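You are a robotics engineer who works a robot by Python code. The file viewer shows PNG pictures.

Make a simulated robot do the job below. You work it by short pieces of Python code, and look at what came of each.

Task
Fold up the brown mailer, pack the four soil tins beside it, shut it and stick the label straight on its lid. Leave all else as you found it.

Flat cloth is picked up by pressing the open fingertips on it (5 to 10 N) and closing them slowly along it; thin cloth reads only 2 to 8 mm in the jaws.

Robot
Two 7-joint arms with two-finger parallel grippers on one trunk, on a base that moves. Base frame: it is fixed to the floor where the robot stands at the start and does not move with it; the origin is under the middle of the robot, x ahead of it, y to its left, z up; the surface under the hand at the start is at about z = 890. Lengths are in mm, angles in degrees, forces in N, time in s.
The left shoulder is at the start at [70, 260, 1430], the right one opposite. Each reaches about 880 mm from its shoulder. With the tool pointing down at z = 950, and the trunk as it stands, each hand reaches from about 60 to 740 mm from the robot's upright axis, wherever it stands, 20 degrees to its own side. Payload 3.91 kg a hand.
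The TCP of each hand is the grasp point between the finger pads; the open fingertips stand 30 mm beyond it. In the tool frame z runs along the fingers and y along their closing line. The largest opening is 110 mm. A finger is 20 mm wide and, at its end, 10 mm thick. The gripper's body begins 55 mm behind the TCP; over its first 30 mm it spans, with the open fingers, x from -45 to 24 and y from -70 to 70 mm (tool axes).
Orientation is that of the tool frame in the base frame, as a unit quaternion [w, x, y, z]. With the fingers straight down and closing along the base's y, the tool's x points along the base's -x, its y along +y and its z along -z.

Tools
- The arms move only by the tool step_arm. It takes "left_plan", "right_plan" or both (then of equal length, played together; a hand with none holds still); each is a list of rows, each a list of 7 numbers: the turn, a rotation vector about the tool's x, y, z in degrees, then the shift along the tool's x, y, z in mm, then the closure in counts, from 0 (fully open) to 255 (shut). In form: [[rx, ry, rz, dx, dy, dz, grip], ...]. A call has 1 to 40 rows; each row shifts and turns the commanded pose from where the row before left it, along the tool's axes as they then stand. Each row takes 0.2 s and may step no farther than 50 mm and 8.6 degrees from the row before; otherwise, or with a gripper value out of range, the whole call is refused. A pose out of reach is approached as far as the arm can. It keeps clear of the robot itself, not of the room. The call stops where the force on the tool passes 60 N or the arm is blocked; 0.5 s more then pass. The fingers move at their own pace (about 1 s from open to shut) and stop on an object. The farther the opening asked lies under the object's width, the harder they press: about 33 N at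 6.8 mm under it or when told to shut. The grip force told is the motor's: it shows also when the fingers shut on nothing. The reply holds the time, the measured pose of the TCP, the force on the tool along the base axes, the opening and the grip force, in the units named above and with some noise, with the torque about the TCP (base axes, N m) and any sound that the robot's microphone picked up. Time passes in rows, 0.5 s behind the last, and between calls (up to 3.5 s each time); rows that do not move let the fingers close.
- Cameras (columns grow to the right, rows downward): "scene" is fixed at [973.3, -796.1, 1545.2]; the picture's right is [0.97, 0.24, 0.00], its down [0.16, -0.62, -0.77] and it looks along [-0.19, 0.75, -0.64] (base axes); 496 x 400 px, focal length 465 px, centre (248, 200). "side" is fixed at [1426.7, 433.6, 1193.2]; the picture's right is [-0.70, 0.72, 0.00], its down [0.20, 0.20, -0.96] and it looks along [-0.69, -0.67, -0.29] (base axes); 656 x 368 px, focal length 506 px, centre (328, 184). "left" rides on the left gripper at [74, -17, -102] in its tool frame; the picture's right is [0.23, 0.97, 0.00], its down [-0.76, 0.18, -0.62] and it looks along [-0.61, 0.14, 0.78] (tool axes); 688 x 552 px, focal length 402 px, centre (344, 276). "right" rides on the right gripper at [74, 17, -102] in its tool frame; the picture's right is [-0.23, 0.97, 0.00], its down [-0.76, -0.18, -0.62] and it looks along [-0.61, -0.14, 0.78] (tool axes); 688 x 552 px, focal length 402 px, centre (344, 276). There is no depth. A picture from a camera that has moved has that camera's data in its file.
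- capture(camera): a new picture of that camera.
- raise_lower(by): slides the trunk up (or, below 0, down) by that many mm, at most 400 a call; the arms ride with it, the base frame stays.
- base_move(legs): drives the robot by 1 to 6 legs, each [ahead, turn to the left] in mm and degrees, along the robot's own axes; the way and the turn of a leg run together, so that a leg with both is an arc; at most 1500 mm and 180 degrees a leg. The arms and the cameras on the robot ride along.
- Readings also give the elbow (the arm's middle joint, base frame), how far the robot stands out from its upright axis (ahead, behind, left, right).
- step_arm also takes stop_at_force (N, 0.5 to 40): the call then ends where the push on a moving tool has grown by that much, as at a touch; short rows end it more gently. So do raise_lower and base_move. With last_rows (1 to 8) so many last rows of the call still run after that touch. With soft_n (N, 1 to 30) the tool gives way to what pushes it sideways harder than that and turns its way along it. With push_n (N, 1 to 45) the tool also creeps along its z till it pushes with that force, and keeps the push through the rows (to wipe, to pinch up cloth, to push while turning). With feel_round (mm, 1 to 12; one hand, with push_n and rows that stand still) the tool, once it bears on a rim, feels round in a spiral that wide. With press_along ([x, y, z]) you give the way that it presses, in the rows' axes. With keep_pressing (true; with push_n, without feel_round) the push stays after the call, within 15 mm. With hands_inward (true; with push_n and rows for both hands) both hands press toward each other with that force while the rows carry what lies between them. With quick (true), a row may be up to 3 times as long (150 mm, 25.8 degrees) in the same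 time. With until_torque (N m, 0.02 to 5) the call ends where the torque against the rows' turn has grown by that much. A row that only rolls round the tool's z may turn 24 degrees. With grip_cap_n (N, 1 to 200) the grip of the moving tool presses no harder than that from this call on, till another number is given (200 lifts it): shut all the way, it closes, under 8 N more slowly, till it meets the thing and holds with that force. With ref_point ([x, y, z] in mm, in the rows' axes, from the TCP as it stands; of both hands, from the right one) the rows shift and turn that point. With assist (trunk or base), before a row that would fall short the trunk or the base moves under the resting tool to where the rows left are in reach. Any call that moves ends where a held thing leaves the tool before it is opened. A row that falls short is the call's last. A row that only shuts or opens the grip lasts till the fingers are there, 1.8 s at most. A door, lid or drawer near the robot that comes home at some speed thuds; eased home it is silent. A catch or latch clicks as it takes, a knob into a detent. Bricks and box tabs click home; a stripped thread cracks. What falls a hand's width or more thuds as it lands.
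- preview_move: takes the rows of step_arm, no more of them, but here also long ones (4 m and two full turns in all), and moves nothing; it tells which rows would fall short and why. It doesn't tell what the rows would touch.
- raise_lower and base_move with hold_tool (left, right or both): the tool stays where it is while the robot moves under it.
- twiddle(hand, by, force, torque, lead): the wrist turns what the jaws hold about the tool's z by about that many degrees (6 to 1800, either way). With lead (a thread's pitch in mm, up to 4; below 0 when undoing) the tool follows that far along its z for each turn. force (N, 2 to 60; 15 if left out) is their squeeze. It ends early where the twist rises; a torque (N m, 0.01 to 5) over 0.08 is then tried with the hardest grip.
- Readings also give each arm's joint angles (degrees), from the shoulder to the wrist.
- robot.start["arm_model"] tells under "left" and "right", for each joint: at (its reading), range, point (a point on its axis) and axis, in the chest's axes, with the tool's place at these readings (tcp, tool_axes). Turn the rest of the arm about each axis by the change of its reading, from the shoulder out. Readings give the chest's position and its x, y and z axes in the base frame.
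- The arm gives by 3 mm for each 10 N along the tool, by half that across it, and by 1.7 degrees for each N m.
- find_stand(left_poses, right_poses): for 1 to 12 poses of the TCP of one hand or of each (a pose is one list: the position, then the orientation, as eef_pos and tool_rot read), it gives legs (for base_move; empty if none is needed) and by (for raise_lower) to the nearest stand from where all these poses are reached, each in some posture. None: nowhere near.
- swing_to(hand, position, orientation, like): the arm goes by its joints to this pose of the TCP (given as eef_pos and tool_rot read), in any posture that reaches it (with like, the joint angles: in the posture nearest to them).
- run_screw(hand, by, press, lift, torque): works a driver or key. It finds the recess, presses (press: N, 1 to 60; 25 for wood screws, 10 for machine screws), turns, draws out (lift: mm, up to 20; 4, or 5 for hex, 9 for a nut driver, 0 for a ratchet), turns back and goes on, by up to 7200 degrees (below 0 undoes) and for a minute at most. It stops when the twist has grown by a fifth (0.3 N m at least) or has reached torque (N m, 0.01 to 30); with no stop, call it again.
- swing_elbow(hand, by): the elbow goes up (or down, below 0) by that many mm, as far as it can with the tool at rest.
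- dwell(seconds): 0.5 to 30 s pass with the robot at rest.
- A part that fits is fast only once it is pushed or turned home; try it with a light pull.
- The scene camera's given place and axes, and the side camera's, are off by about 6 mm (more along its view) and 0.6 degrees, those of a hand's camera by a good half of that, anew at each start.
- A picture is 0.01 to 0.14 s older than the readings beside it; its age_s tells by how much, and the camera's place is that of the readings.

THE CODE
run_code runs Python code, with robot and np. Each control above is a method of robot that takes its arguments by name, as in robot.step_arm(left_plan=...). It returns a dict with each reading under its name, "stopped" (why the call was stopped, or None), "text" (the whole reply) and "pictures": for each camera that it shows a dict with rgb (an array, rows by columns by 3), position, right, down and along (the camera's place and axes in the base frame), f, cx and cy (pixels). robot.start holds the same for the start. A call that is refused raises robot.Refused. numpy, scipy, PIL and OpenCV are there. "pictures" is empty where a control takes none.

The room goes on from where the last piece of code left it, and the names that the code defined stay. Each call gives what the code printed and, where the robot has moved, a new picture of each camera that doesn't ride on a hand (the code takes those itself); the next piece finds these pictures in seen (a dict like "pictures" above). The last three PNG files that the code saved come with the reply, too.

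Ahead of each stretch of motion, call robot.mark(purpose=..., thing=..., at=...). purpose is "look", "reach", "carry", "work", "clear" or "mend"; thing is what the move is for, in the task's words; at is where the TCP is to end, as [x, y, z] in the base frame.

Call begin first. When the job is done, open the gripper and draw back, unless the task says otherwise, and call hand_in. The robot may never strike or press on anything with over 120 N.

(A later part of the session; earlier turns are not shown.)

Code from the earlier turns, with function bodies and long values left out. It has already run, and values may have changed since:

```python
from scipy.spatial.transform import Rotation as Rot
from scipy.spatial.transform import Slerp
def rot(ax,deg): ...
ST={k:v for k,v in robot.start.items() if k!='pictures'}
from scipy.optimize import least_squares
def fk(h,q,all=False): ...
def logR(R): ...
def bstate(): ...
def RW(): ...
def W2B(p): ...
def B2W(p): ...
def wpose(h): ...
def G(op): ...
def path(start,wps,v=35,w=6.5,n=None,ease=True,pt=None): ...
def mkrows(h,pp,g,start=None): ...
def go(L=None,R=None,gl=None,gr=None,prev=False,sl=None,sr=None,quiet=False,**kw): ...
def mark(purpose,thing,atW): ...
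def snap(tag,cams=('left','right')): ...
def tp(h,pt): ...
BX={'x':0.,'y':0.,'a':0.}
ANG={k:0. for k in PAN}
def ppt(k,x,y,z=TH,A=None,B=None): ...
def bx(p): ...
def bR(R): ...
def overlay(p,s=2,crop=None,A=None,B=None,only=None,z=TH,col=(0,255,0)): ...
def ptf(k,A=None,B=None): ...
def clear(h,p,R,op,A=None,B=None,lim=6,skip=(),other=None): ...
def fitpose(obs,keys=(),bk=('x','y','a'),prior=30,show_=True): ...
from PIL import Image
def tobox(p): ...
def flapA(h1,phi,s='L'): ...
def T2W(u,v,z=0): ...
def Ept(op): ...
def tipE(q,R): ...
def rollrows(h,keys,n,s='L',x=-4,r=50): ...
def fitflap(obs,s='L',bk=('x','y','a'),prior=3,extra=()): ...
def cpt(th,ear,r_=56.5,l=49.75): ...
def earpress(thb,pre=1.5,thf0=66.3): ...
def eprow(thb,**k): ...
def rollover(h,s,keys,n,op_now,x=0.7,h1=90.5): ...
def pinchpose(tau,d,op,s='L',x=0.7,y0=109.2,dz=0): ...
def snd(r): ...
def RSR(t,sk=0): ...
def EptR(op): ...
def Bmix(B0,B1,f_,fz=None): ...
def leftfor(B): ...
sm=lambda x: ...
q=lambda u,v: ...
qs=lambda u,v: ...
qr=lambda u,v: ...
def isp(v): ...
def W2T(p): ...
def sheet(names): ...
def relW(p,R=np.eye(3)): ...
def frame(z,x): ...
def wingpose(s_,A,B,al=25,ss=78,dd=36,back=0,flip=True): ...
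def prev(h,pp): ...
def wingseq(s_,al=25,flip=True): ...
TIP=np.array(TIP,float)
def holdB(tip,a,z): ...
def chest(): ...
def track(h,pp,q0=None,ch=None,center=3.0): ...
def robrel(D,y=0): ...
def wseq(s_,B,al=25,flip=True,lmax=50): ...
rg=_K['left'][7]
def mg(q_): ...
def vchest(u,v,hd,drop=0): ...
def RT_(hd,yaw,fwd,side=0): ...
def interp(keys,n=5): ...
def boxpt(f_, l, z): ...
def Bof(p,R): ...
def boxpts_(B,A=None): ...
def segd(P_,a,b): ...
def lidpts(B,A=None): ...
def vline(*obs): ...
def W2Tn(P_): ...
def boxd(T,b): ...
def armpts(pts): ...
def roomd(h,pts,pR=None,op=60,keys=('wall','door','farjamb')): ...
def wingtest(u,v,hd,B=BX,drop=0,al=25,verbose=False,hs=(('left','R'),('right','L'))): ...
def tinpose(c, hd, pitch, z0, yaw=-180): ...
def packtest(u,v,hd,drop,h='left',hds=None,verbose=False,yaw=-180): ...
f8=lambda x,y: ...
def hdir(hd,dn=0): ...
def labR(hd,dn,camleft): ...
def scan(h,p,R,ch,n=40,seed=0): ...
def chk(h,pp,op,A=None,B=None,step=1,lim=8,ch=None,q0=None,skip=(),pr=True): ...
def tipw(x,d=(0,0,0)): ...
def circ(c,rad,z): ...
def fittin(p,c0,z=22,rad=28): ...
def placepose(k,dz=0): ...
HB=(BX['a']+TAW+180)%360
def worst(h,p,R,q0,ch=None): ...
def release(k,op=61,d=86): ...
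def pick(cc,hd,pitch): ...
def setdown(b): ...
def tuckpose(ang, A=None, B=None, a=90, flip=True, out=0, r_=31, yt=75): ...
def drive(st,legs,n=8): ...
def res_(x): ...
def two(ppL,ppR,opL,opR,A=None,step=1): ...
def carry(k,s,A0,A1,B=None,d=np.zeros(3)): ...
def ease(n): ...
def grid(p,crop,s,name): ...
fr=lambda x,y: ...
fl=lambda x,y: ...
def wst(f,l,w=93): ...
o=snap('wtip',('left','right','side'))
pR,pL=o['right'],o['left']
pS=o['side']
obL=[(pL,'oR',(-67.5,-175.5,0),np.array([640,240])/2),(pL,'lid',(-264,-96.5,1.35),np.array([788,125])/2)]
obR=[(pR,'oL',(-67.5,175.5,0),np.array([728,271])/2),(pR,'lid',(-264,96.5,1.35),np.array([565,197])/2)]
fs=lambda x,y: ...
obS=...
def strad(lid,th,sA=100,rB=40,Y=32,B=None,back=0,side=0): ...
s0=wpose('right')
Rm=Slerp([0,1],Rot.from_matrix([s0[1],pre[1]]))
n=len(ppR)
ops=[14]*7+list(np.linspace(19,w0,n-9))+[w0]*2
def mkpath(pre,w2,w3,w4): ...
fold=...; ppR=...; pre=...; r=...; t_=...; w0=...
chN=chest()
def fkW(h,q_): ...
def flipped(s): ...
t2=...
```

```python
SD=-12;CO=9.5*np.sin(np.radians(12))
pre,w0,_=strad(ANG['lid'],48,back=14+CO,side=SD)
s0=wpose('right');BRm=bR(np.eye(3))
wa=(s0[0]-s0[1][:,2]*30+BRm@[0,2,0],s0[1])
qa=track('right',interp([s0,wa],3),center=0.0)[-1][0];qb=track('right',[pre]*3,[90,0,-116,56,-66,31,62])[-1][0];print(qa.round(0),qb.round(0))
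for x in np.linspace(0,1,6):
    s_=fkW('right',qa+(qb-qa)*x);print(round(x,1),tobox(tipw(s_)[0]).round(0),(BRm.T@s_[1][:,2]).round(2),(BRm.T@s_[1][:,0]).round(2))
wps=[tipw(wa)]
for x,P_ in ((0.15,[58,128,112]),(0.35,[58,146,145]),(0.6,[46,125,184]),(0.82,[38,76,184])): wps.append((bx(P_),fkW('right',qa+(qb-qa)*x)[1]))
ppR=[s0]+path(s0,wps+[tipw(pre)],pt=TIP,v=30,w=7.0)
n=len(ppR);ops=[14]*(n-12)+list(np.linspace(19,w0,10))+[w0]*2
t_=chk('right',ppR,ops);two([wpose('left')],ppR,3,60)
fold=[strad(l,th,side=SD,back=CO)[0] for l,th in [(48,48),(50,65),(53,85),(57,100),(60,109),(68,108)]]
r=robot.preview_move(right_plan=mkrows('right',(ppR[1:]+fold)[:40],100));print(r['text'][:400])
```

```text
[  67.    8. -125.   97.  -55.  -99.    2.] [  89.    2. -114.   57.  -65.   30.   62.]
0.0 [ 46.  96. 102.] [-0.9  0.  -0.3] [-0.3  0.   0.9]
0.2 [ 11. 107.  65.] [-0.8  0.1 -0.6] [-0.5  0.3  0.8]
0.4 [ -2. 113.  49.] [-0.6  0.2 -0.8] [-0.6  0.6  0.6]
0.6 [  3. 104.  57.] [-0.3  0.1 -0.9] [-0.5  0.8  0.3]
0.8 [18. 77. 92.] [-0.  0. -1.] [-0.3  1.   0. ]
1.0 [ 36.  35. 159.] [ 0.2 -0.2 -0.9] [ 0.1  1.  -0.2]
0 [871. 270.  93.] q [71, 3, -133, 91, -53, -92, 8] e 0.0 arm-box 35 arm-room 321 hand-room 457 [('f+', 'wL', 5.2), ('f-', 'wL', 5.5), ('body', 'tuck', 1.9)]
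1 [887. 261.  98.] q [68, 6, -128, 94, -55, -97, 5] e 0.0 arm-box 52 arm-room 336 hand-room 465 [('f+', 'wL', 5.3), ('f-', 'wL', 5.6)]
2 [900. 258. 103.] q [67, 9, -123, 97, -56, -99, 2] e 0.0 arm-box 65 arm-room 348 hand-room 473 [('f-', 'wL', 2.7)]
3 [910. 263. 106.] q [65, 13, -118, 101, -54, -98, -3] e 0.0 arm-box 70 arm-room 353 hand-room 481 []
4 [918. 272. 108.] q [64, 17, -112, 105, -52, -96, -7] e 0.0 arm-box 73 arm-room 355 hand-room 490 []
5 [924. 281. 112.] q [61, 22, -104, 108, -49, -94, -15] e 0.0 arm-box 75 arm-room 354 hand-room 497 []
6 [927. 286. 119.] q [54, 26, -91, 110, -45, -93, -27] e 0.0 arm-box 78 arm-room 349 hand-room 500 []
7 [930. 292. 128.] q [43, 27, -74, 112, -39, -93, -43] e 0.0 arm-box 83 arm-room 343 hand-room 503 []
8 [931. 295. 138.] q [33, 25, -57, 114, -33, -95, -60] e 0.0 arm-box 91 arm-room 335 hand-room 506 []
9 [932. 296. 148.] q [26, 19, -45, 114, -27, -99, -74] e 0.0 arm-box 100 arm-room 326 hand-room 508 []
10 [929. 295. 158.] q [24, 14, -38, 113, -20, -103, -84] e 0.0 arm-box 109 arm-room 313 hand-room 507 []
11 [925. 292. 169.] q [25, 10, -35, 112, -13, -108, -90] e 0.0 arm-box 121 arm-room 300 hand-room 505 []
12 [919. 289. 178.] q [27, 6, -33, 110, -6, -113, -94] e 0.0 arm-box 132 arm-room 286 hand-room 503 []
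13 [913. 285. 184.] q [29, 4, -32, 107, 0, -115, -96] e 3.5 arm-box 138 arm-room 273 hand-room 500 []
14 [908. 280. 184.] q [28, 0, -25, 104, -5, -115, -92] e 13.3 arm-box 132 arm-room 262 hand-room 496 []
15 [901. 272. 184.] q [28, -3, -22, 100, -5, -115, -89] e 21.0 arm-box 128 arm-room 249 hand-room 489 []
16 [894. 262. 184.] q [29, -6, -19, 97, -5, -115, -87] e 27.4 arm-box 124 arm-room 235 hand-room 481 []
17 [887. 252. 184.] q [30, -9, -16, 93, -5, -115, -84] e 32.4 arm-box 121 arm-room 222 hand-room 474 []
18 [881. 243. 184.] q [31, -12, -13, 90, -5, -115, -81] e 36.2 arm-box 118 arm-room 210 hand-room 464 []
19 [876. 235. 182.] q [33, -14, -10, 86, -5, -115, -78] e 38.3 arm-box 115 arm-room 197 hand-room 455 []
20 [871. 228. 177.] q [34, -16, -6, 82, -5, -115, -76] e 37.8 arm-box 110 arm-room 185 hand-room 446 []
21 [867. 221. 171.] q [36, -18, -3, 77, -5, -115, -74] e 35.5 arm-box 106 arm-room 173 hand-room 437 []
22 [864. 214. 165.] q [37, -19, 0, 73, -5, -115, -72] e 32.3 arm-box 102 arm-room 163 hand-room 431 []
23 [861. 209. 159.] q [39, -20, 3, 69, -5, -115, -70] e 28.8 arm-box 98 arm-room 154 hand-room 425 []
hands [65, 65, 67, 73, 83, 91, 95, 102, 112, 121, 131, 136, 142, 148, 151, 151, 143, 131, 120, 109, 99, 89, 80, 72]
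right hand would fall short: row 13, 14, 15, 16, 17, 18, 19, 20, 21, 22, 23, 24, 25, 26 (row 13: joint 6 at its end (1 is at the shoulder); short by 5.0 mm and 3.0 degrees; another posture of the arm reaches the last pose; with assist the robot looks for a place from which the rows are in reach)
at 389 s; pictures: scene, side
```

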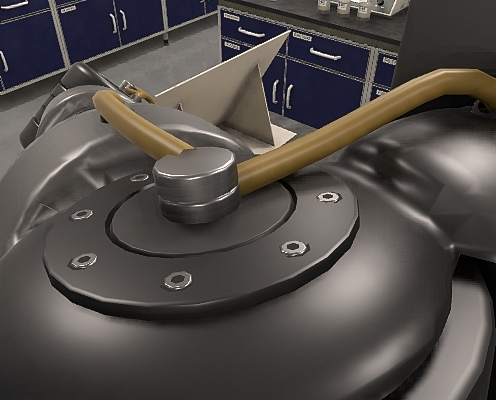

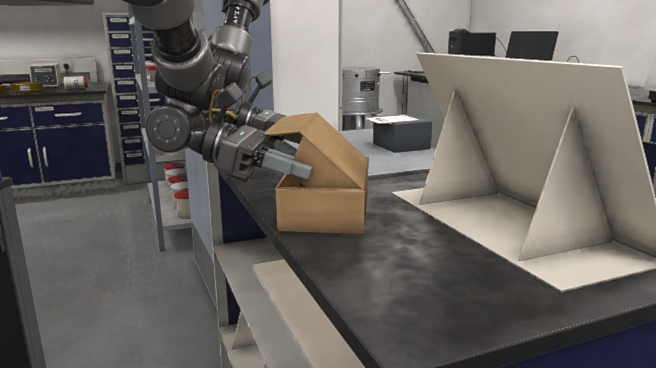

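```python
def Rb_(z,x): return BRm@frame(z,x)
cands={}
for nm,vs in {
 'a':[([52,128,112],[-0.85,-0.3,-0.42],[-0.45,0.1,0.9]),([40,146,150],[-0.5,-0.55,-0.67],[-0.75,0.3,0.5]),([34,118,186],[-0.1,-0.5,-0.86],[-0.6,0.75,-0.1]),([34,70,184],[0.15,-0.33,-0.93],[-0.15,0.95,-0.3])],
 'b':[([45,130,110],[-0.85,-0.2,-0.48],[-0.5,0.1,0.9]),([10,155,140],[-0.55,-0.35,-0.76],[-0.8,0.2,0.5]),([10,125,184],[-0.1,-0.4,-0.9],[-0.65,0.7,-0.1]),([26,70,184],[0.15,-0.3,-0.94],[-0.15,0.95,-0.3])],
 'c':[([52,128,112],[-0.8,-0.42,-0.42],[-0.45,0.1,0.9]),([45,140,152],[-0.42,-0.72,-0.55],[-0.8,0.2,0.5]),([36,112,186],[-0.05,-0.62,-0.78],[-0.6,0.65,-0.4]),([34,68,184],[0.16,-0.38,-0.9],[-0.15,0.92,-0.35])]}.items():
    ppR=[s0]+path(s0,[tipw(wa)]+[(bx(p),Rb_(z,x)) for p,z,x in vs]+[tipw(pre)],pt=TIP,v=30,w=7.2);cands[nm]=ppR
    t_=track('right',ppR);print(nm,len(ppR),[(x[0].round(0).astype(int).tolist(),round(x[1])) for x in t_[3::3]])
    r=robot.preview_move(right_plan=mkrows('right',(ppR[1:]+fold)[:40],100));print(r['text'][:200])
```

```text
a 31 [([72, 7, -131, 101, -59, -96, 13], 0), ([78, 1, -147, 107, -84, -95, 58], 21), ([84, 2, -147, 116, -84, -91, 70], 64), ([89, 3, -147, 124, -84, -89, 83], 111), ([74, 44, -95, 107, -38, -18, -15], 0), ([74, 39, -85, 99, -55, -8, 5], 0), ([80, 33, -91, 91, -58, 3, 23], 0), ([86, 24, -100, 82, -61, 12, 41], 0), ([89, 14, -106, 71, -63, 22, 54], 0), ([89, 2, -113, 57, -66, 29, 61], 0)]
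right hand would fall short: row 5, 6, 7, 8, 9, 10, 11, 12, 13, 14, 15, 16, 17, 18, 19, 20, 21, 22, 23, 24 (row 5: joint 3 at its end (1 is at the shoulder); short by 3.0 mm and 1.0 degrees; another p
b 28 [([72, 8, -130, 102, -58, -94, 11], 0), ([58, 36, -115, 110, 36, -60, -97], 0), ([52, 42, -74, 107, -36, -44, -55], 0), ([65, 38, -77, 101, -56, -30, -24], 0), ([78, 34, -89, 94, -59, -11, 1], 0), ([84, 29, -95, 85, -60, 4, 18], 0), ([88, 21, -102, 78, -62, 13, 37], 0), ([90, 13, -107, 69, -64, 23, 52], 0), ([89, 2, -113, 57, -66, 29, 61], 0)]
right hand would fall short: row 5, 6, 7, 8, 9, 10, 11, 12, 13, 14, 15 (row 5: joint 3 at its end (1 is at the shoulder); short by 11.0 mm and 4.0 degrees; another posture of the arm reaches the last 
c 34 [([72, 7, -132, 100, -59, -96, 13], 0), ([77, 1, -147, 105, -84, -97, 57], 20), ([80, 4, -147, 114, -84, -99, 64], 68), ([85, 5, -147, 122, -84, -99, 76], 116), ([87, 7, -147, 127, -84, -102, 88], 138), ([90, 5, -147, 130, -84, -97, 106], 154), ([93, 3, -147, 132, -84, -93, 125], 178), ([82, 34, -99, 89, -47, 12, 27], 0), ([84, 25, -98, 80, -59, 15, 41], 0), ([89, 14, -105, 70, -63, 23, 54], 0), ([89, 2, -113, 57, -66, 29, 61], 0)]
right hand would fall short: row 6, 7, 8, 9, 10, 11, 12, 13, 14, 15, 16, 17, 18, 19, 20, 21, 22, 23, 24, 25, 26, 27, 28, 29 (row 6: joint 3, 5 at its end (1 is at the shoulder); short by 11.0 mm and 6
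at 389 s; pictures: scene, side
```

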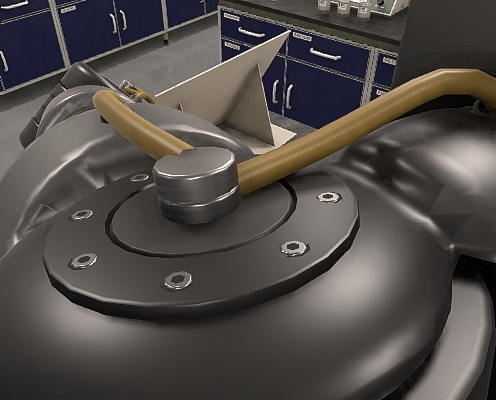

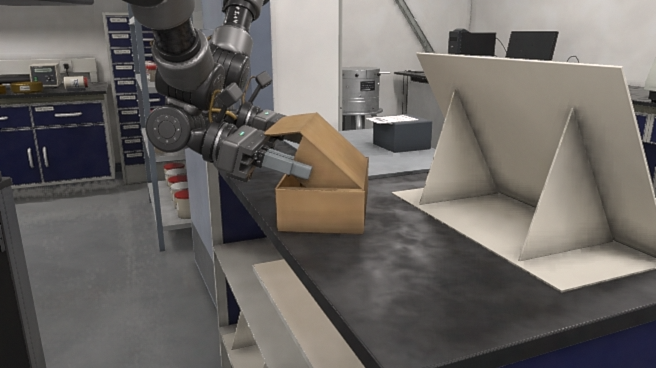

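```python
def jpath(h,q0,q1,tips,wj=np.array([1,1,1,1,1,1.5,1.5])):
    n=len(tips);out=[]
    for i,P_ in enumerate(tips):
        qr=q0+(q1-q0)*(i+1)/n
        def f(q_): p,R=fkW(h,q_);return np.r_[(p+R@TIP-P_)*1.0,(q_-qr)*wj*0.05]
        q_=least_squares(f,out[-1] if out else q0,bounds=(rg[:,0]+8,rg[:,1]-8)).x;out.append(q_)
    return out
I_=np.eye(3)
for nm,vs in {'d':[[50,128,108],[30,152,135],[22,128,178],[30,76,184]],'e':[[48,126,106],[10,155,128],[0,130,172],[22,76,182]]}.items():
    tips=[p for p,_ in path((tipw(wa)[0],I_),[(bx(v),I_) for v in vs]+[(tipw(pre)[0],I_)],n=20,ease=False)]
    Q=jpath('right',qa,qb,tips);pj=[fkW('right',q_) for q_ in Q];pj[-1]=pre
    ppR=[s0]+interp([s0,wa],2)+pj;cands[nm]=ppR
    print(nm,[q_.round(0).astype(int).tolist() for q_ in Q[1::3]])
    print([round(np.degrees(np.linalg.norm(logR(a[1].T@b[1]))),1) for a,b in zip(ppR[:-1],ppR[1:])])
    t_=track('right',ppR);print([(x[0].round(0).astype(int).tolist(),round(x[1])) for x in t_[4::3]])
    r=robot.preview_move(right_plan=mkrows('right',(ppR[1:]+fold)[:40],100));print(r['text'][:200])
```

```text
d [[72, 13, -125, 105, -58, -89, 8], [81, 15, -124, 108, -64, -68, 17], [89, 13, -120, 105, -71, -45, 26], [94, 8, -116, 96, -76, -23, 35], [95, 5, -113, 83, -75, -4, 44], [94, 3, -113, 70, -71, 13, 53], [89, 2, -114, 57, -65, 30, 62]]
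[np.float64(0.0), np.float64(0.0), np.float64(5.4), np.float64(5.4), np.float64(5.0), np.float64(4.7), np.float64(4.6), np.float64(4.7), np.float64(4.9), np.float64(5.0), np.float64(5.4), np.float64(6.1), np.float64(7.1), np.float64(7.8), np.float64(7.9), np.float64(8.1), np.float64(8.2), np.float64(8.2), np.float64(8.2), np.float64(8.2), np.float64(8.0), np.float64(7.8)]
[([73, 13, -126, 105, -55, -89, 6], 0), ([59, 29, -90, 109, -53, -78, -27], 0), ([23, 9, -26, 108, -42, -96, -92], 0), ([30, 3, -29, 102, -15, -112, -104], 0), ([33, -5, -24, 93, -8, -115, -94], 21), ([34, -14, -12, 83, -8, -115, -81], 36), ([39, -20, 4, 70, -8, -115, -68], 29)]
every row is in reach
e [[72, 13, -125, 105, -58, -89, 8], [81, 15, -123, 105, -64, -68, 17], [87, 12, -120, 99, -70, -46, 26], [93, 8, -116, 91, -74, -25, 35], [94, 5, -114, 80, -74, -5, 44], [94, 4, -113, 70, -70, 13, 53], [89, 2, -114, 57, -65, 30, 62]]
[np.float64(0.0), np.float64(0.0), np.float64(5.4), np.float64(5.2), np.float64(4.9), np.float64(4.6), np.float64(4.7), np.float64(4.9), np.float64(5.2), np.float64(5.2), np.float64(5.5), np.float64(6.0), np.float64(6.8), np.float64(7.4), np.float64(7.6), np.float64(7.7), np.float64(7.9), np.float64(8.0), np.float64(8.0), np.float64(8.0), np.float64(7.9), np.float64(7.7)]
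[([73, 13, -126, 105, -55, -89, 6], 0), ([61, 28, -94, 106, -50, -78, -26], 0), ([29, 14, -34, 102, -46, -93, -77], 0), ([32, 3, -28, 97, -20, -108, -95], 0), ([36, -1, -32, 90, 9, -115, -101], 10), ([36, -11, -19, 82, 9, -115, -90], 32), ([39, -18, -4, 69, 9, -115, -79], 29)]
every row is in reach
at 389 s; pictures: scene, side
```

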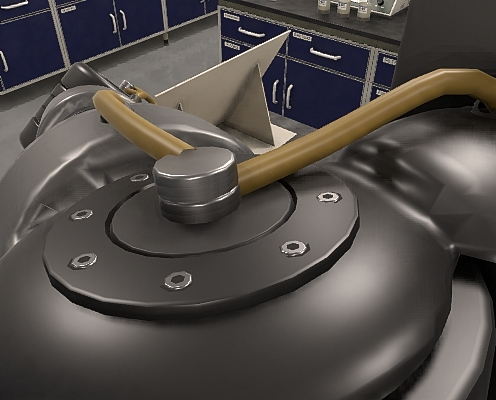

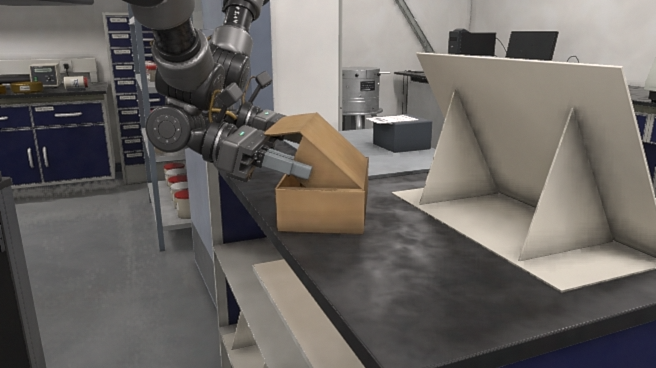

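```python
ppR=cands['d'];n=len(ppR);ops=[14]*(n-12)+list(np.linspace(19,w0,10))+[w0]*2
for i,(s_,op) in enumerate(zip(ppR,ops)): print(i,tobox(tipw(s_)[0]).round(0),(BRm.T@s_[1][:,2]).round(2),round(op),clear('right',*s_,op,lim=14,other=('left',*wpose('left'),3)))
print(w0,ANG['lid'],BX)
```

```text
0 [17. 94. 93.] [-0.9  0.  -0.3] 14 [('f+', 'sL', 13.3), ('f+', 'wL', 5.2), ('f-', 'wL', 5.5), ('body', 'tuck', 1.9)]
1 [31. 95. 97.] [-0.9  0.  -0.3] 14 [('f+', 'wL', 6.3), ('f-', 'wL', 4.6), ('body', 'tuck', 10.9)]
2 [ 45.  96. 102.] [-0.9  0.  -0.3] 14 [('f+', 'wL', 7.4), ('f-', 'wL', 3.6)]
3 [ 50. 108. 103.] [-0.9 -0.  -0.4] 14 [('f-', 'tuck', 11.9), ('f-', 'wL', 3.6)]
4 [ 51. 119. 105.] [-0.9 -0.  -0.5] 14 [('f-', 'tuck', 12.9), ('f-', 'wL', 10.1)]
5 [ 50. 128. 108.] [-0.8 -0.  -0.5] 14 []
6 [ 45. 137. 113.] [-0.8 -0.  -0.6] 14 []
7 [ 38. 146. 121.] [-0.8  0.  -0.7] 14 []
8 [ 32. 151. 130.] [-0.7  0.1 -0.7] 14 []
9 [ 29. 151. 139.] [-0.7  0.1 -0.8] 14 []
10 [ 27. 148. 150.] [-0.6  0.1 -0.8] 14 []
11 [ 25. 142. 162.] [-0.5  0.1 -0.8] 19 []
12 [ 23. 135. 172.] [-0.5  0.2 -0.9] 24 []
13 [ 22. 128. 178.] [-0.4  0.2 -0.9] 29 []
14 [ 22. 120. 180.] [-0.3  0.2 -0.9] 34 []
15 [ 24. 109. 182.] [-0.3  0.2 -0.9] 39 []
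16 [ 26.  96. 183.] [-0.2  0.2 -1. ] 44 []
17 [ 29.  84. 184.] [-0.1  0.1 -1. ] 49 []
18 [ 30.  73. 184.] [-0.   0.1 -1. ] 55 []
19 [ 32.  63. 181.] [ 0. -0. -1.] 60 []
20 [ 33.  54. 176.] [ 0.1 -0.1 -1. ] 65 []
21 [ 34.  44. 168.] [ 0.2 -0.1 -1. ] 65 []
22 [ 36.  35. 159.] [ 0.2 -0.2 -0.9] 65 [('f+', 'tuck', 13.4), ('f-', 'lid', 12.1)]
64.73063707741149 48.92201935542297 {'x': np.float64(13.333859040855593), 'y': np.float64(46.77978741935538), 'a': np.float64(154.9571441347628), 'z': np.float64(-0.5973676587410551), 'p': 0, 'r': 0}
at 389 s; pictures: none, as the robot has not moved
```

```python
wa=(s0[0]-s0[1][:,2]*36+BRm@[0,2,0],s0[1]);qa=track('right',interp([s0,wa],3),center=0.0)[-1][0]
vs=[[55,128,110],[34,152,136],[22,128,178],[30,76,184]]
tips=[p for p,_ in path((tipw(wa)[0],I_),[(bx(v),I_) for v in vs]+[(tipw(pre)[0],I_)],n=20,ease=False)]
Q=jpath('right',qa,qb,tips);pj=[fkW('right',q_) for q_ in Q];pj[-1]=pre
ppR=[s0]+interp([s0,wa],2)+pj
mx=max(np.degrees(np.linalg.norm(logR(a[1].T@b[1]))) for a,b in zip(ppR[:-1],ppR[1:]));print(mx)
r=robot.preview_move(right_plan=mkrows('right',(ppR[1:]+fold)[:40],100));print(r['text'][:200])
assert 'every row' in r['text'] and mx<8.55
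mark('reach','lid and tuck flap of the mailer',fold[0][0])
r=go(None,ppR,gr=[G(x) for x in ops]);snd(r)
print(tobox(tp('right',TIP)).round(1),tobox(tipw(pre)[0]).round(1))
o=snap('stpre',('left','right','side'))
Image.fromarray(overlay(o['left'],1.5,only=['lid','tuck','wR','sR'])).save('/tmp/a.png');Image.fromarray(overlay(o['right'],2,only=['lid','tuck','wL','B','sL','F'])).save('/tmp/b.png')
Image.fromarray(overlay(o['side'],4,(200,40,400,250),only=['lid','tuck','wL','oL'])).save('/tmp/c.png')
```

```text
8.283054922652054
every row is in reach
rows 23 t 394.6 stopped: None {'right hand out of reach, approached as far as the arm can': 'row 16 (row 16: joint 6 at its end (1 is at the shoulder); short by 11.0 mm and 8.0 degrees)', "right joints allow a turn about the tool's z of": [60.0, -70.0], 'stops so far': '1, the hardest at 104 N'}
left tcp [ 10.9 156.  101.8] tip [ 37.4 144.8  93.2] z [0.88, -0.37, -0.29] x [0.28, -0.08, 0.96] F [-1.6 -2.5  4.6] op 2.3 20.0 q [74, 2, -139, 92, -31, -91, -8]
right tcp [-64.1 -44.4 206.9] tip [-57.4 -53.8 179.2] z [0.22, -0.31, -0.92] x [0.36, -0.86, 0.38] F [ 0.   0.  -0.5] op 39.5 0.0 q [33, 3, -34, 99, 0, -115, -107]
[]
[ 21.7 121.  179.7] [ 35.6  35.3 159.2]
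at 395 s; pictures: scene, side, a.png, b.png, c.png
```

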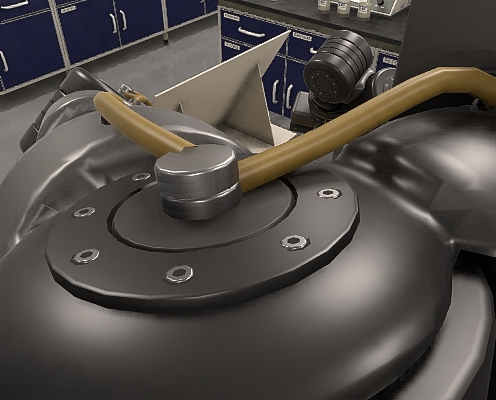

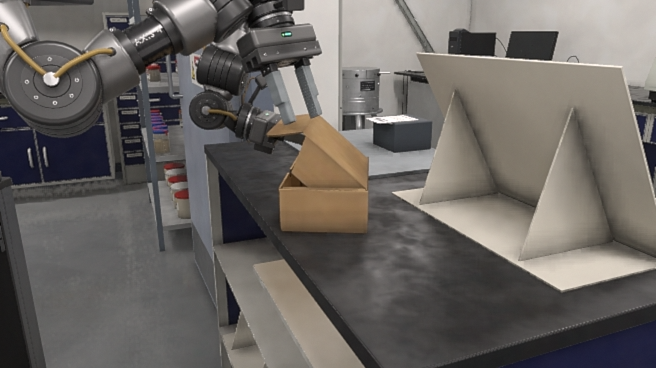

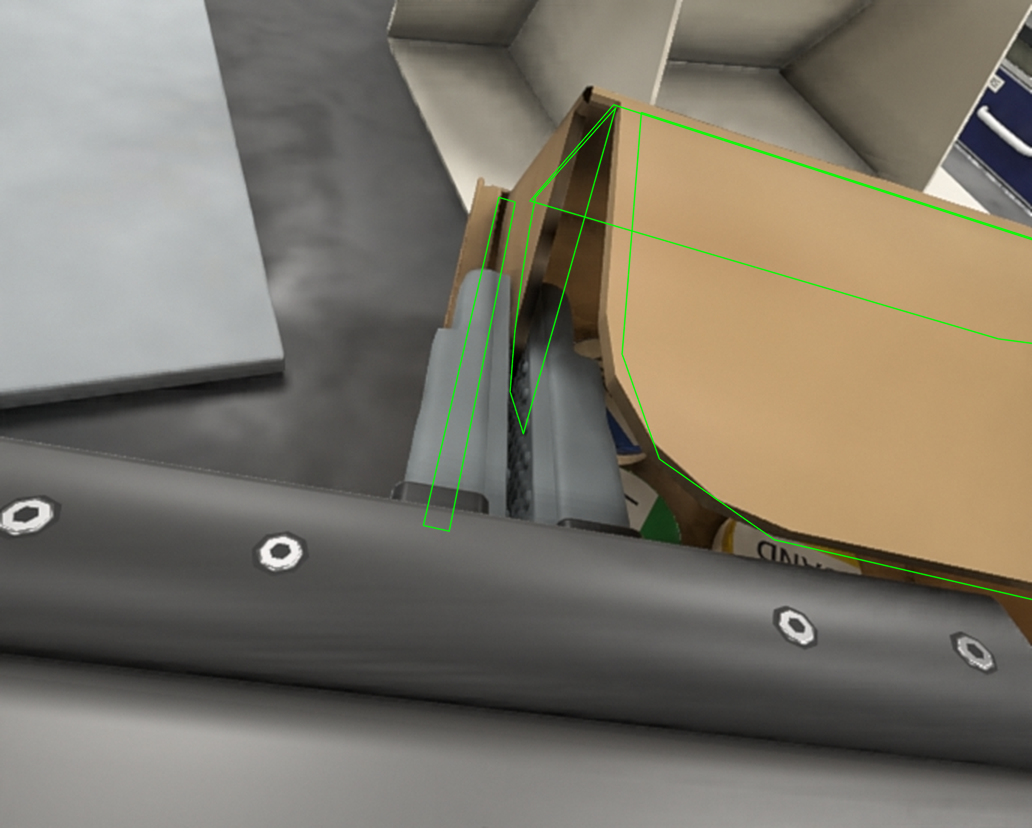

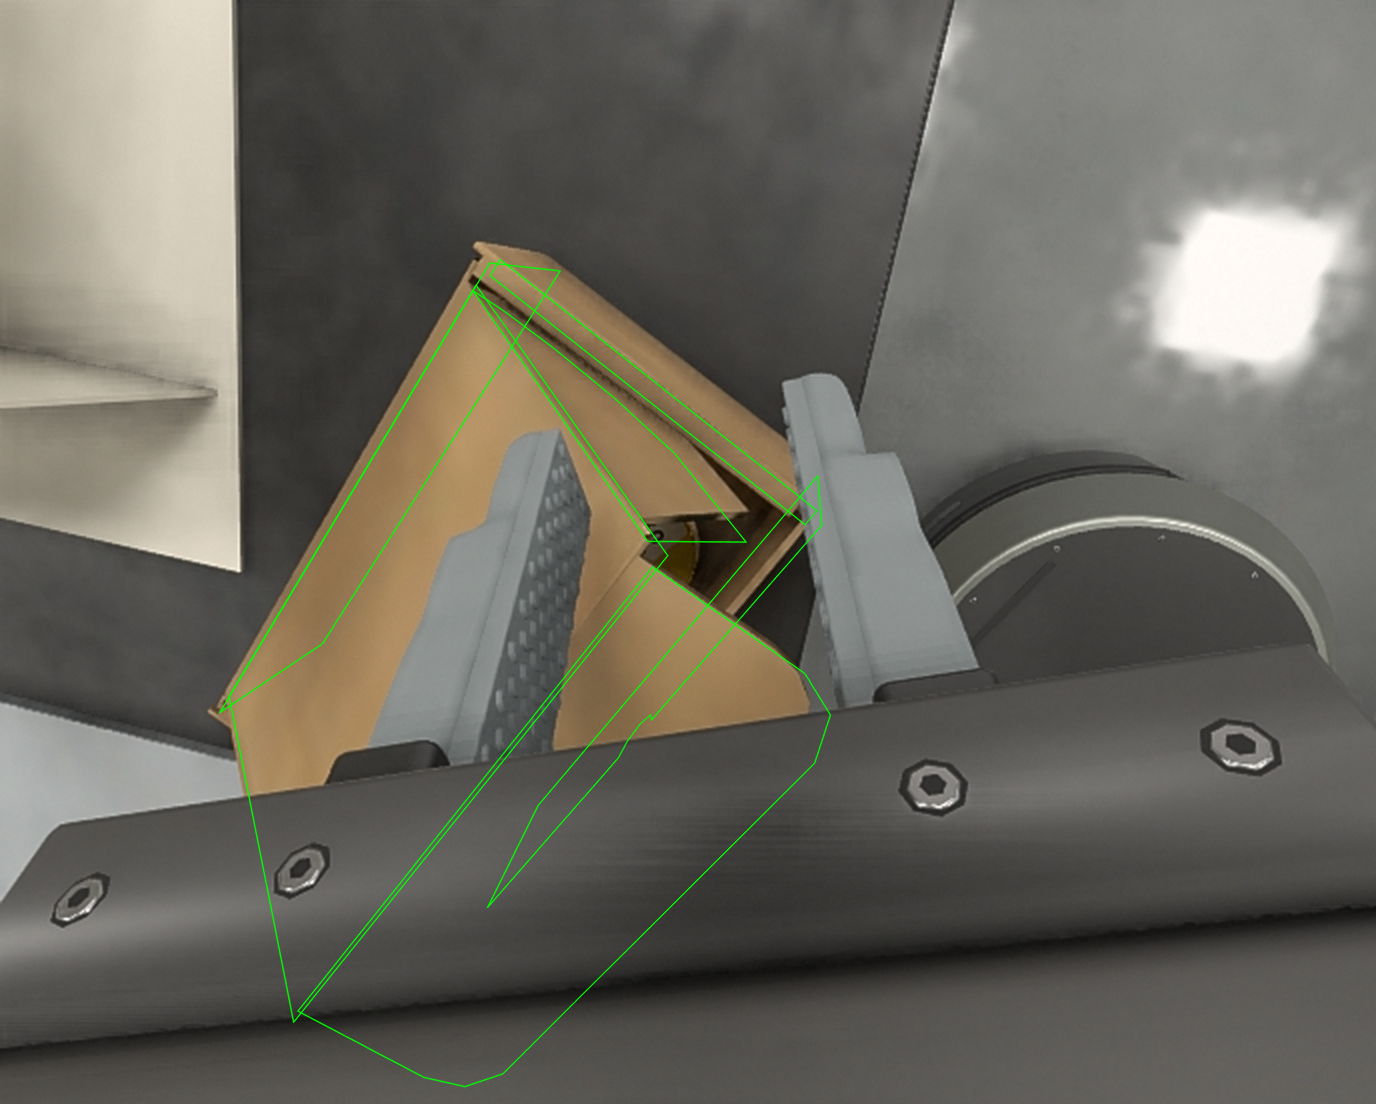

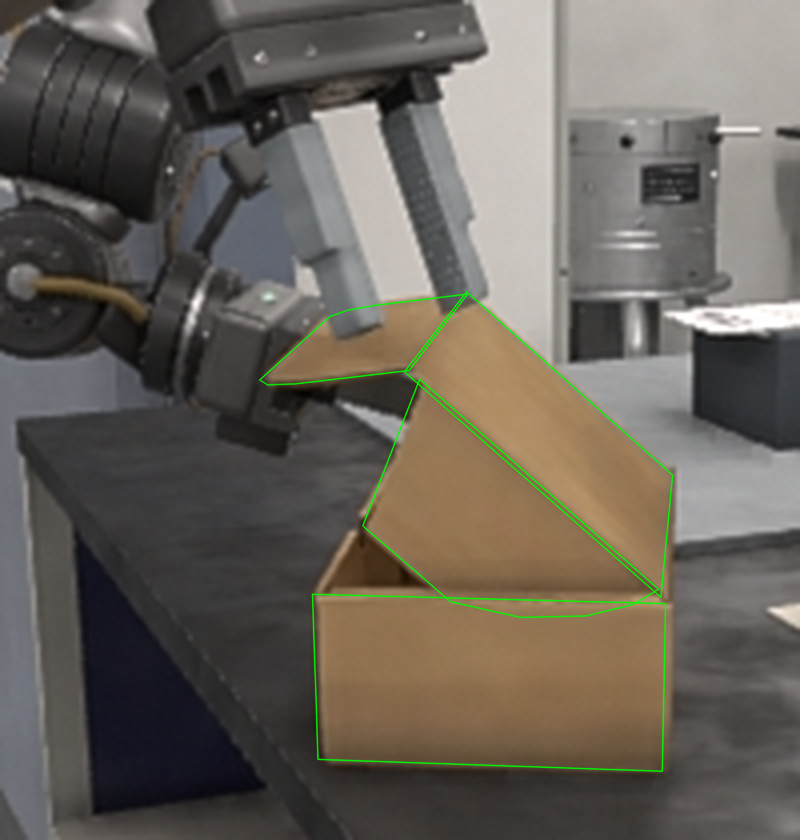

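```python
print(r['text'][-900:])
chN=chest();sR=wpose('right');q_=np.array(ST['right_joint angles'],float)
def nullwalk(h,s,q0,sgn,n=120,step=3.0):
    c,A_=chN;p=A_.T@(W2B(s[0])-c);R=A_.T@RW()@s[1];q_=q0.copy();prevd=None;out=[]
    for i in range(n):
        pp_,RR,pts,ax=fk(h,q_,True);J=np.vstack([np.cross(ax,pp_-pts).T,ax.T*200])*np.pi/180
        d=np.linalg.svd(J)[2][-1]
        if prevd is None: d=d*np.sign(d[2])*sgn
        elif d@prevd<0: d=-d
        prevd=d;q_=q_+d*step
        for _ in range(3):
            pp_,RR,pts,ax=fk(h,q_,True);J=np.vstack([np.cross(ax,pp_-pts).T,ax.T*200])*np.pi/180
            q_=q_+np.linalg.pinv(J,1e-4)@np.r_[p-pp_,logR(R@RR.T)*200]
        out.append((q_.copy(),W2T(B2W(c+A_@pts[3]))))
    return out
for sg in (-1,1):
    print(sg)
    for a,e in nullwalk('right',sR,q_,sg)[::8]: print(a.round(0).astype(int).tolist(),e.round(0),int(mg(a).min()))
```

```text
7, -139.0, 91.9, -30.6, -91.0, -8.3]
left_elbow: [734.1, -462.5, 1295.5]
right_eef_pos: [931.4, -106.6, 1098.2]
right_tool_rot: [-0.161, 0.712, 0.674, 0.112]
right_ft_force: [0.0, 0.0, -0.5]
right_wrist_torque: [-0.01, 0.03, 0.06]
right_gripper_width: 39.5
right_gripper_force: 0.0
right_joint angles: [33.4, 2.8, -33.8, 98.9, 0.3, -115.1, -107.2]
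right_elbow: [1210.8, -230.1, 1122.5]
right hand out of reach, approached as far as the arm can: row 16 (row 16: joint 6 at its end (1 is at the shoulder); short by 11.0 mm and 8.0 degrees)
right joints allow a turn about the tool's z of: [60.0, -70.0]
trunk travel left (down, up): [-936.0, 4.0]
robot x, y, heading: [1202.3, -633.1, 130.0]
stands out: [609.0, 284.0, 331.0, 332.0]
chest position: [1202.9, -628.2, 1427.0]
chest axes: [[-0.6413, 0.7673, 0.0003], [-0.7673, -0.6413, 0.0005], [0.0006, 0.0001, 1.0]]
stops so far: 1, the hardest at 104 N
-1
[34, 3, -35, 99, 3, -115, -108] [1200.  285.  235.] 0
[38, 7, -45, 98, 22, -115, -117] [1195.  312.  249.] 0
[42, 10, -56, 97, 40, -117, -126] [1184.  334.  270.] -2
[48, 12, -67, 94, 58, -120, -135] [1168.  351.  295.] -5
[55, 13, -80, 91, 75, -125, -142] [1148.  364.  327.] -10
[63, 12, -93, 88, 91, -132, -147] [1127.  370.  363.] -17
[71, 10, -107, 84, 105, -142, -150] [1105.  368.  402.] -26
[78, 6, -122, 80, 118, -152, -150] [1083.  355.  441.] -37
[84, 1, -137, 76, 129, -163, -147] [1064.  332.  474.] -48
[88, -5, -152, 72, 141, -174, -141] [1048.  300.  498.] -58
[91, -12, -167, 69, 152, -183, -133] [1037.  263.  511.] -68
[91, -19, -182, 66, 164, -190, -122] [1030.  225.  512.] -80
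[90, -26, -196, 64, 177, -193, -110] [1028.  189.  505.] -92
[87, -32, -211, 65, 189, -192, -98] [1030.  156.  491.] -105
[82, -37, -227, 67, 201, -188, -88] [1036.  127.  472.] -116
1
[33, 2, -32, 99, -2, -115, -106] [1200.  278.  233.] 0
[31, -3, -22, 98, -21, -115, -97] [1197.  248.  227.] 0
[30, -8, -12, 97, -40, -117, -88] [1188.  217.  228.] -2
[30, -15, -2, 94, -58, -120, -79] [1173.  186.  236.] -5
[32, -21, 10, 91, -76, -125, -72] [1154.  155.  253.] -10
[36, -28, 23, 88, -92, -133, -67] [1133.  126.  277.] -17
[41, -34, 38, 84, -105, -142, -64] [1113.  103.  307.] -26
[48, -39, 54, 80, -116, -151, -64] [1094.   88.  341.] -35
[56, -42, 72, 77, -126, -160, -67] [1077.   82.  374.] -45
[64, -43, 90, 74, -135, -169, -70] [1062.   85.  406.] -54
[72, -42, 107, 71, -145, -177, -76] [1050.   96.  435.] -62
[79, -39, 125, 68, -154, -185, -83] [1039.  115.  461.] -70
[85, -35, 141, 66, -165, -191, -93] [1032.  141.  483.] -81
[89, -29, 157, 64, -177, -193, -105] [1028.  173.  499.] -93
[91, -23, 172, 65, -190, -192, -117] [1029.  208.  510.] -105
at 395 s; pictures: none, as the robot has not moved
```

```python
pR,pL,pS=o['right'],o['left'],o['side']
grid(pR,(90,100,440,400),3,'/tmp/a.png')
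def q6need(s,q0):
    # least |q6| over the self-motion, other joints within limits
    c,A_=chN;p=A_.T@(W2B(s[0])-c);R=A_.T@RW()@s[1]
    def f(q_): pp_,RR=fk('right',q_);return np.r_[p-pp_,logR(R@RR.T)*200,(q_[5]+90)*0.02]
    lo=rg[:,0]+2.;hi=rg[:,1]-2.;lo[5]=-170;so=least_squares(f,np.clip(q0,lo+0.1,hi-0.1),bounds=(lo,hi));return so.x,np.linalg.norm(so.fun[:6])
qg=np.array([40,-15,-15,70,0,-115,-70.])
for Y in (10,40,70):
  for side in (0,12,24,36):
    out=[]
    for l,th,sA,rB in [(49,48,100,40),(49,48,112,42),(54,48,100,40),(54,48,112,44)]:
        s_,w,_=strad(l,th,sA,rB,Y,side=side,back=9.5*np.sin(np.radians(abs(side)))+3);z=BRm.T@s_[1][:,2]
        q2,e=q6need(s_,qg);out.append((round(np.degrees(np.arctan2(-z[0],-z[2]))),int(q2[5]),int(q2[1]),round(e,1)))
    print(Y,side,out)
```

```text
10 0 [(-14, -119, -19, np.float64(0.0)), (-7, -119, -17, np.float64(0.0)), (-9, -117, -17, np.float64(0.0)), (-2, -116, -15, np.float64(0.0))]
10 12 [(-14, -120, -19, np.float64(0.0)), (-7, -121, -17, np.float64(0.0)), (-9, -119, -17, np.float64(0.0)), (-2, -119, -14, np.float64(0.0))]
10 24 [(-14, -119, -20, np.float64(1.8)), (-7, -121, -18, np.float64(0.0)), (-9, -119, -19, np.float64(0.0)), (-2, -121, -16, np.float64(0.0))]
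10 36 [(-14, -121, -20, np.float64(19.7)), (-7, -121, -20, np.float64(5.8)), (-9, -120, -20, np.float64(9.8)), (-2, -121, -19, np.float64(0.0))]
40 0 [(-14, -121, -16, np.float64(0.0)), (-7, -121, -15, np.float64(0.0)), (-9, -120, -15, np.float64(0.0)), (-2, -118, -13, np.float64(0.0))]
40 12 [(-14, -122, -16, np.float64(0.0)), (-7, -123, -14, np.float64(0.0)), (-9, -121, -14, np.float64(0.0)), (-2, -121, -11, np.float64(0.0))]
40 24 [(-14, -122, -17, np.float64(0.0)), (-7, -124, -14, np.float64(0.0)), (-9, -122, -15, np.float64(0.0)), (-2, -123, -12, np.float64(0.0))]
40 36 [(-14, -120, -20, np.float64(1.3)), (-7, -124, -17, np.float64(0.0)), (-9, -122, -18, np.float64(0.0)), (-2, -124, -15, np.float64(0.0))]
70 0 [(-14, -123, -14, np.float64(0.0)), (-7, -123, -13, np.float64(0.0)), (-9, -121, -13, np.float64(0.0)), (-2, -120, -11, np.float64(0.0))]
70 12 [(-14, -125, -13, np.float64(0.0)), (-7, -125, -11, np.float64(0.0)), (-9, -123, -11, np.float64(0.0)), (-2, -122, -8, np.float64(0.0))]
70 24 [(-14, -125, -13, np.float64(0.0)), (-7, -126, -11, np.float64(0.0)), (-9, -124, -11, np.float64(0.0)), (-2, -125, -8, np.float64(0.0))]
70 36 [(-14, -124, -16, np.float64(0.0)), (-7, -127, -12, np.float64(0.0)), (-9, -125, -13, np.float64(0.0)), (-2, -126, -10, np.float64(0.0))]
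at 395 s; pictures: a.png
```

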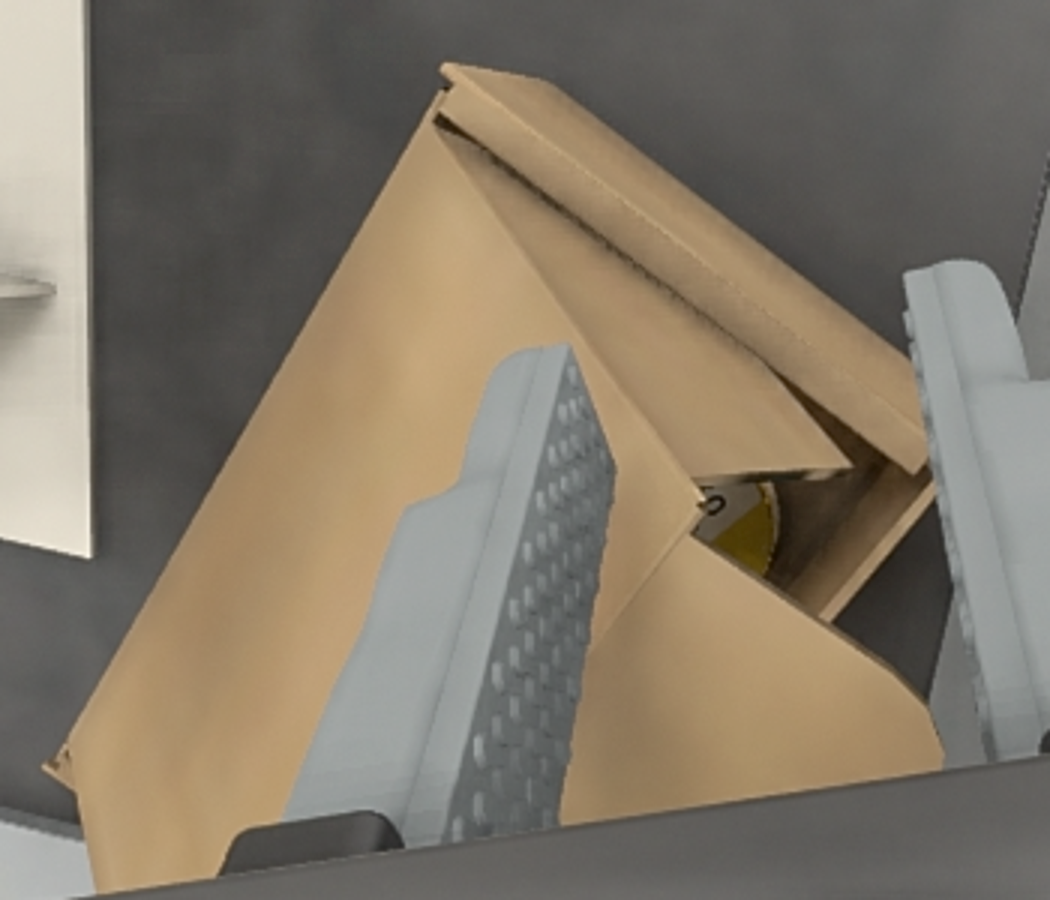

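```python
for Y in (-10,15,40):
  for side in (-12,-24,-36,-48):
    out=[]
    for l,th,sA,rB in [(49,48,100,40),(49,48,108,42),(53,48,100,40),(53,48,108,42)]:
        s_,w,_=strad(l,th,sA,rB,Y,side=side,back=9.5*np.tan(np.radians(abs(side)))+3);z=BRm.T@s_[1][:,2]
        q2,e=q6need(s_,qg);out.append((round(np.degrees(np.arctan2(-z[0],-z[2]))),int(q2[5]),int(q2[1]),float(round(e,1))))
    print(Y,side,out,q2.round(0))
```

```text
-10 -12 [(-14, -117, -20, 0.0), (-9, -116, -20, 0.0), (-10, -115, -20, 0.0), (-5, -114, -20, 0.0)] [  34.  -21.   -8.   76.    1. -115.  -70.]
-10 -24 [(-14, -117, -20, 0.0), (-9, -116, -20, 0.0), (-10, -115, -20, 0.0), (-5, -114, -20, 0.0)] [  33.  -21.   -6.   79.   25. -114.  -94.]
-10 -36 [(-14, -119, -20, 0.0), (-9, -118, -20, 0.0), (-10, -117, -20, 0.0), (-5, -116, -20, 0.0)] [  34.  -21.   -2.   77.   49. -117. -119.]
-10 -48 [(-14, -121, -20, 0.0), (-9, -122, -20, 0.0), (-10, -121, -20, 0.0), (-5, -121, -20, 0.0)] [  35.  -21.    5.   73.   65. -121. -138.]
15 -12 [(-14, -119, -20, 0.0), (-9, -118, -20, 0.0), (-10, -117, -20, 0.0), (-5, -116, -19, 0.0)] [  33.  -20.   -6.   79.   -0. -117.  -72.]
15 -24 [(-14, -118, -20, 0.0), (-9, -118, -20, 0.0), (-10, -116, -20, 0.0), (-5, -115, -20, 0.0)] [  32.  -21.    0.   82.   15. -116.  -90.]
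15 -36 [(-14, -119, -20, 0.0), (-9, -119, -20, 0.0), (-10, -118, -20, 0.0), (-5, -117, -20, 0.0)] [  32.  -21.    4.   81.   38. -118. -113.]
15 -48 [(-14, -122, -20, 0.0), (-9, -122, -20, 0.0), (-10, -121, -20, 0.0), (-5, -121, -20, 0.0)] [  34.  -21.   11.   77.   54. -122. -132.]
40 -12 [(-14, -121, -18, 0.0), (-9, -120, -18, 0.0), (-10, -119, -18, 0.0), (-5, -118, -18, 0.0)] [  33.  -18.   -4.   82.   -0. -118.  -74.]
40 -24 [(-14, -120, -20, 0.0), (-9, -119, -20, 0.0), (-10, -118, -20, 0.0), (-5, -117, -20, 0.0)] [  31.  -21.    6.   84.    8. -118.  -88.]
40 -36 [(-14, -121, -20, 0.0), (-9, -120, -20, 0.0), (-10, -119, -20, 0.0), (-5, -118, -20, 0.0)] [  32.  -21.   10.   84.   29. -119. -109.]
40 -48 [(-14, -123, -20, 0.0), (-9, -123, -20, 0.0), (-10, -122, -20, 0.0), (-5, -122, -20, 0.0)] [  34.  -21.   16.   80.   44. -122. -128.]
at 395 s; pictures: none, as the robot has not moved
```

```python
for bk_ in (14,50):
  pre2=strad(ANG['lid'],48,back=bk_+CO,side=SD)[0];qb2=track('right',[pre2]*3,[90,0,-116,56,-66,31,62])[-1][0];print('to',qb2.round(0))
  for x in np.linspace(0,1,11):
    qq=q_+(qb2-q_)*x;s_=fkW('right',qq);print(round(x,1),tobox(tipw(s_)[0]).round(0),(BRm.T@s_[1][:,2]).round(2),clear('right',*s_,50,lim=10,other=('left',*wpose('left'),3))[:3])
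```

```text
to [  89.    2. -114.   57.  -65.   30.   62.]
0.0 [ 23. 121. 181.] [-0.3  0.2 -0.9] []
0.1 [-30.  60. 209.] [-0.6  0.1 -0.8] []
0.2 [-60.  -9. 232.] [-0.7 -0.  -0.7] []
0.3 [-67. -77. 242.] [-0.8 -0.2 -0.6] []
0.4 [ -56. -131.  235.] [-0.7 -0.4 -0.6] []
0.5 [ -34. -162.  212.] [-0.6 -0.5 -0.6] []
0.6 [  -9. -165.  181.] [-0.4 -0.6 -0.7] []
0.7 [  11. -138.  151.] [-0.2 -0.6 -0.8] [('f+', 'lid', -0.9), ('f+', 'tuck', -1.2), ('f+', 'wR', 1.9)]
0.8 [ 25. -89. 134.] [-0.1 -0.4 -0.9] [('f+', 'lid', 8.2), ('f+', 'tuck', -1.3), ('f-', 'lid', 6.7)]
0.9 [ 32. -27. 135.] [ 0.1 -0.3 -0.9] [('f+', 'tuck', -1.3), ('f-', 'lid', -1.3)]
1.0 [ 36.  35. 159.] [ 0.2 -0.2 -0.9] [('f-', 'lid', 8.6)]
to [  93.    3. -115.   58.  -66.   33.   62.]
0.0 [ 23. 121. 181.] [-0.3  0.2 -0.9] []
0.1 [-33.  59. 213.] [-0.6  0.1 -0.8] []
0.2 [-64. -11. 241.] [-0.7 -0.1 -0.7] []
0.3 [-72. -80. 255.] [-0.8 -0.2 -0.6] []
0.4 [ -60. -134.  250.] [-0.7 -0.4 -0.6] []
0.5 [ -38. -164.  229.] [-0.6 -0.6 -0.6] []
0.6 [ -14. -164.  199.] [-0.4 -0.6 -0.7] []
0.7 [   4. -135.  172.] [-0.2 -0.6 -0.8] []
0.8 [ 17. -83. 158.] [-0.1 -0.4 -0.9] [('f+', 'lid', 0.1), ('f+', 'tuck', -1.3)]
0.9 [ 23. -20. 164.] [ 0.1 -0.3 -0.9] [('f+', 'tuck', 6.0)]
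1.0 [ 27.  43. 193.] [ 0.2 -0.2 -0.9] []
at 395 s; pictures: none, as the robot has not moved
```

```python
ch0=chest();u0,v0,h0=bstate()
for bk_ in (0,30,50,70,90):
    chN=(ch0[0]-ch0[1][:,0]*bk_,ch0[1])
    for side in (0,-12,-24):
        out=[]
        for Y in (10,32):
          for l,th,b_ in [(49,48,14),(49,48,0),(53,85,0),(68,108,0)]:
            s_,w,_=strad(l,th,100,40,Y,side=side,back=9.5*np.tan(np.radians(abs(side)))+b_)
            q2,e=q6need(s_,qg);out.append((int(q2[5]),int(q2[1]),int(q2[3]),int(round(e))))
        print(bk_,side,out)
    print(' left',track('left',[wpose('left')]*2,ch=chN,center=0)[-1][0].round(0))
chN=ch0
```

```text
0 0 [(-120, -19, 60, 0), (-119, -19, 60, 0), (-105, -9, 85, 0), (-84, 12, 95, 0), (-122, -17, 64, 0), (-121, -17, 63, 0), (-106, -8, 88, 0), (-83, 15, 98, 0)]
0 -12 [(-120, -20, 67, 0), (-118, -20, 66, 0), (-102, -15, 90, 0), (-71, 14, 100, 0), (-121, -19, 70, 0), (-120, -19, 69, 0), (-103, -14, 92, 0), (-70, 15, 102, 0)]
0 -24 [(-119, -20, 71, 0), (-118, -20, 70, 0), (-100, -20, 92, 0), (-64, -20, 101, 0), (-121, -20, 73, 0), (-119, -20, 72, 0), (-102, -20, 94, 0), (-65, -20, 102, 0)]
 left [  74.    1. -139.   92.  -30.  -91.   -8.]
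30 0 [(-114, -19, 49, 0), (-111, -20, 33, 0), (-102, -11, 78, 0), (-80, 10, 90, 0), (-117, -17, 53, 0), (-115, -17, 52, 0), (-103, -9, 81, 0), (-80, 13, 93, 0)]
30 -12 [(-115, -20, 57, 0), (-113, -20, 56, 0), (-99, -15, 83, 0), (-68, 10, 95, 0), (-117, -18, 59, 0), (-115, -18, 59, 0), (-100, -14, 85, 0), (-68, 10, 97, 0)]
30 -24 [(-115, -20, 61, 0), (-113, -20, 60, 0), (-98, -20, 83, 0), (-63, -20, 96, 0), (-116, -20, 64, 0), (-115, -20, 63, 0), (-99, -20, 87, 0), (-64, -20, 97, 0)]
 left [  76.   -1. -143.   87.  -29.  -85.   -6.]
50 0 [(-107, -20, 31, 0), (-90, -16, 5, 0), (-99, -12, 73, 0), (-78, 8, 86, 0), (-106, -20, 25, 0), (-105, -20, 25, 0), (-101, -10, 76, 0), (-77, 11, 89, 0)]
50 -12 [(-106, -20, 30, 0), (-105, -20, 32, 0), (-97, -16, 78, 0), (-66, 7, 91, 0), (-113, -18, 51, 0), (-111, -18, 51, 0), (-98, -15, 80, 0), (-66, 6, 93, 0)]
50 -24 [(-111, -20, 54, 0), (-103, -20, 29, 0), (-97, -20, 75, 4), (-62, -20, 92, 0), (-113, -19, 56, 0), (-111, -19, 55, 0), (-97, -20, 81, 0), (-63, -20, 93, 0)]
 left [  77.   -2. -145.   83.  -28.  -81.   -5.]
70 0 [(-90, -18, 4, 0), (-96, -20, 16, 0), (-90, -11, 51, 0), (-75, 7, 82, 0), (-98, -20, 16, 0), (-97, -20, 16, 0), (-90, -20, 51, 0), (-75, 9, 85, 0)]
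70 -12 [(-99, -20, 23, 0), (-98, -20, 24, 0), (-90, -20, 61, 0), (-64, 4, 87, 0), (-90, -20, 8, 0), (-90, -20, 10, 0), (-90, -20, 59, 0), (-64, 3, 89, 0)]
70 -24 [(-90, -19, 14, 0), (-90, -20, 16, 0), (-90, -17, 64, 0), (-61, -20, 88, 0), (-90, -18, 12, 0), (-90, -18, 14, 0), (-95, -20, 74, 2), (-63, -20, 89, 0)]
 left [  78.   -3. -147.   79.  -26.  -77.   -6.]
90 0 [(-92, -19, 10, 11), (-91, -19, 10, 12), (-90, -11, 52, 0), (-73, 5, 78, 0), (-93, -17, 10, 6), (-92, -17, 10, 6), (-90, -10, 52, 0), (-72, 8, 80, 0)]
90 -12 [(-90, -17, 8, 0), (-89, -16, 10, 1), (-90, -19, 61, 0), (-62, 1, 82, 0), (-90, -17, 7, 0), (-90, -17, 10, 0), (-90, -19, 60, 0), (-62, 0, 85, 0)]
90 -24 [(-90, -17, 13, 0), (-90, -18, 15, 0), (-90, -19, 66, 0), (-60, -20, 83, 0), (-90, -16, 12, 0), (-90, -16, 14, 0), (-90, -16, 63, 0), (-61, -20, 85, 0)]
 left [  77.   -2. -147.   76.  -16.  -74.  -16.]
at 395 s; pictures: none, as the robot has not moved
```

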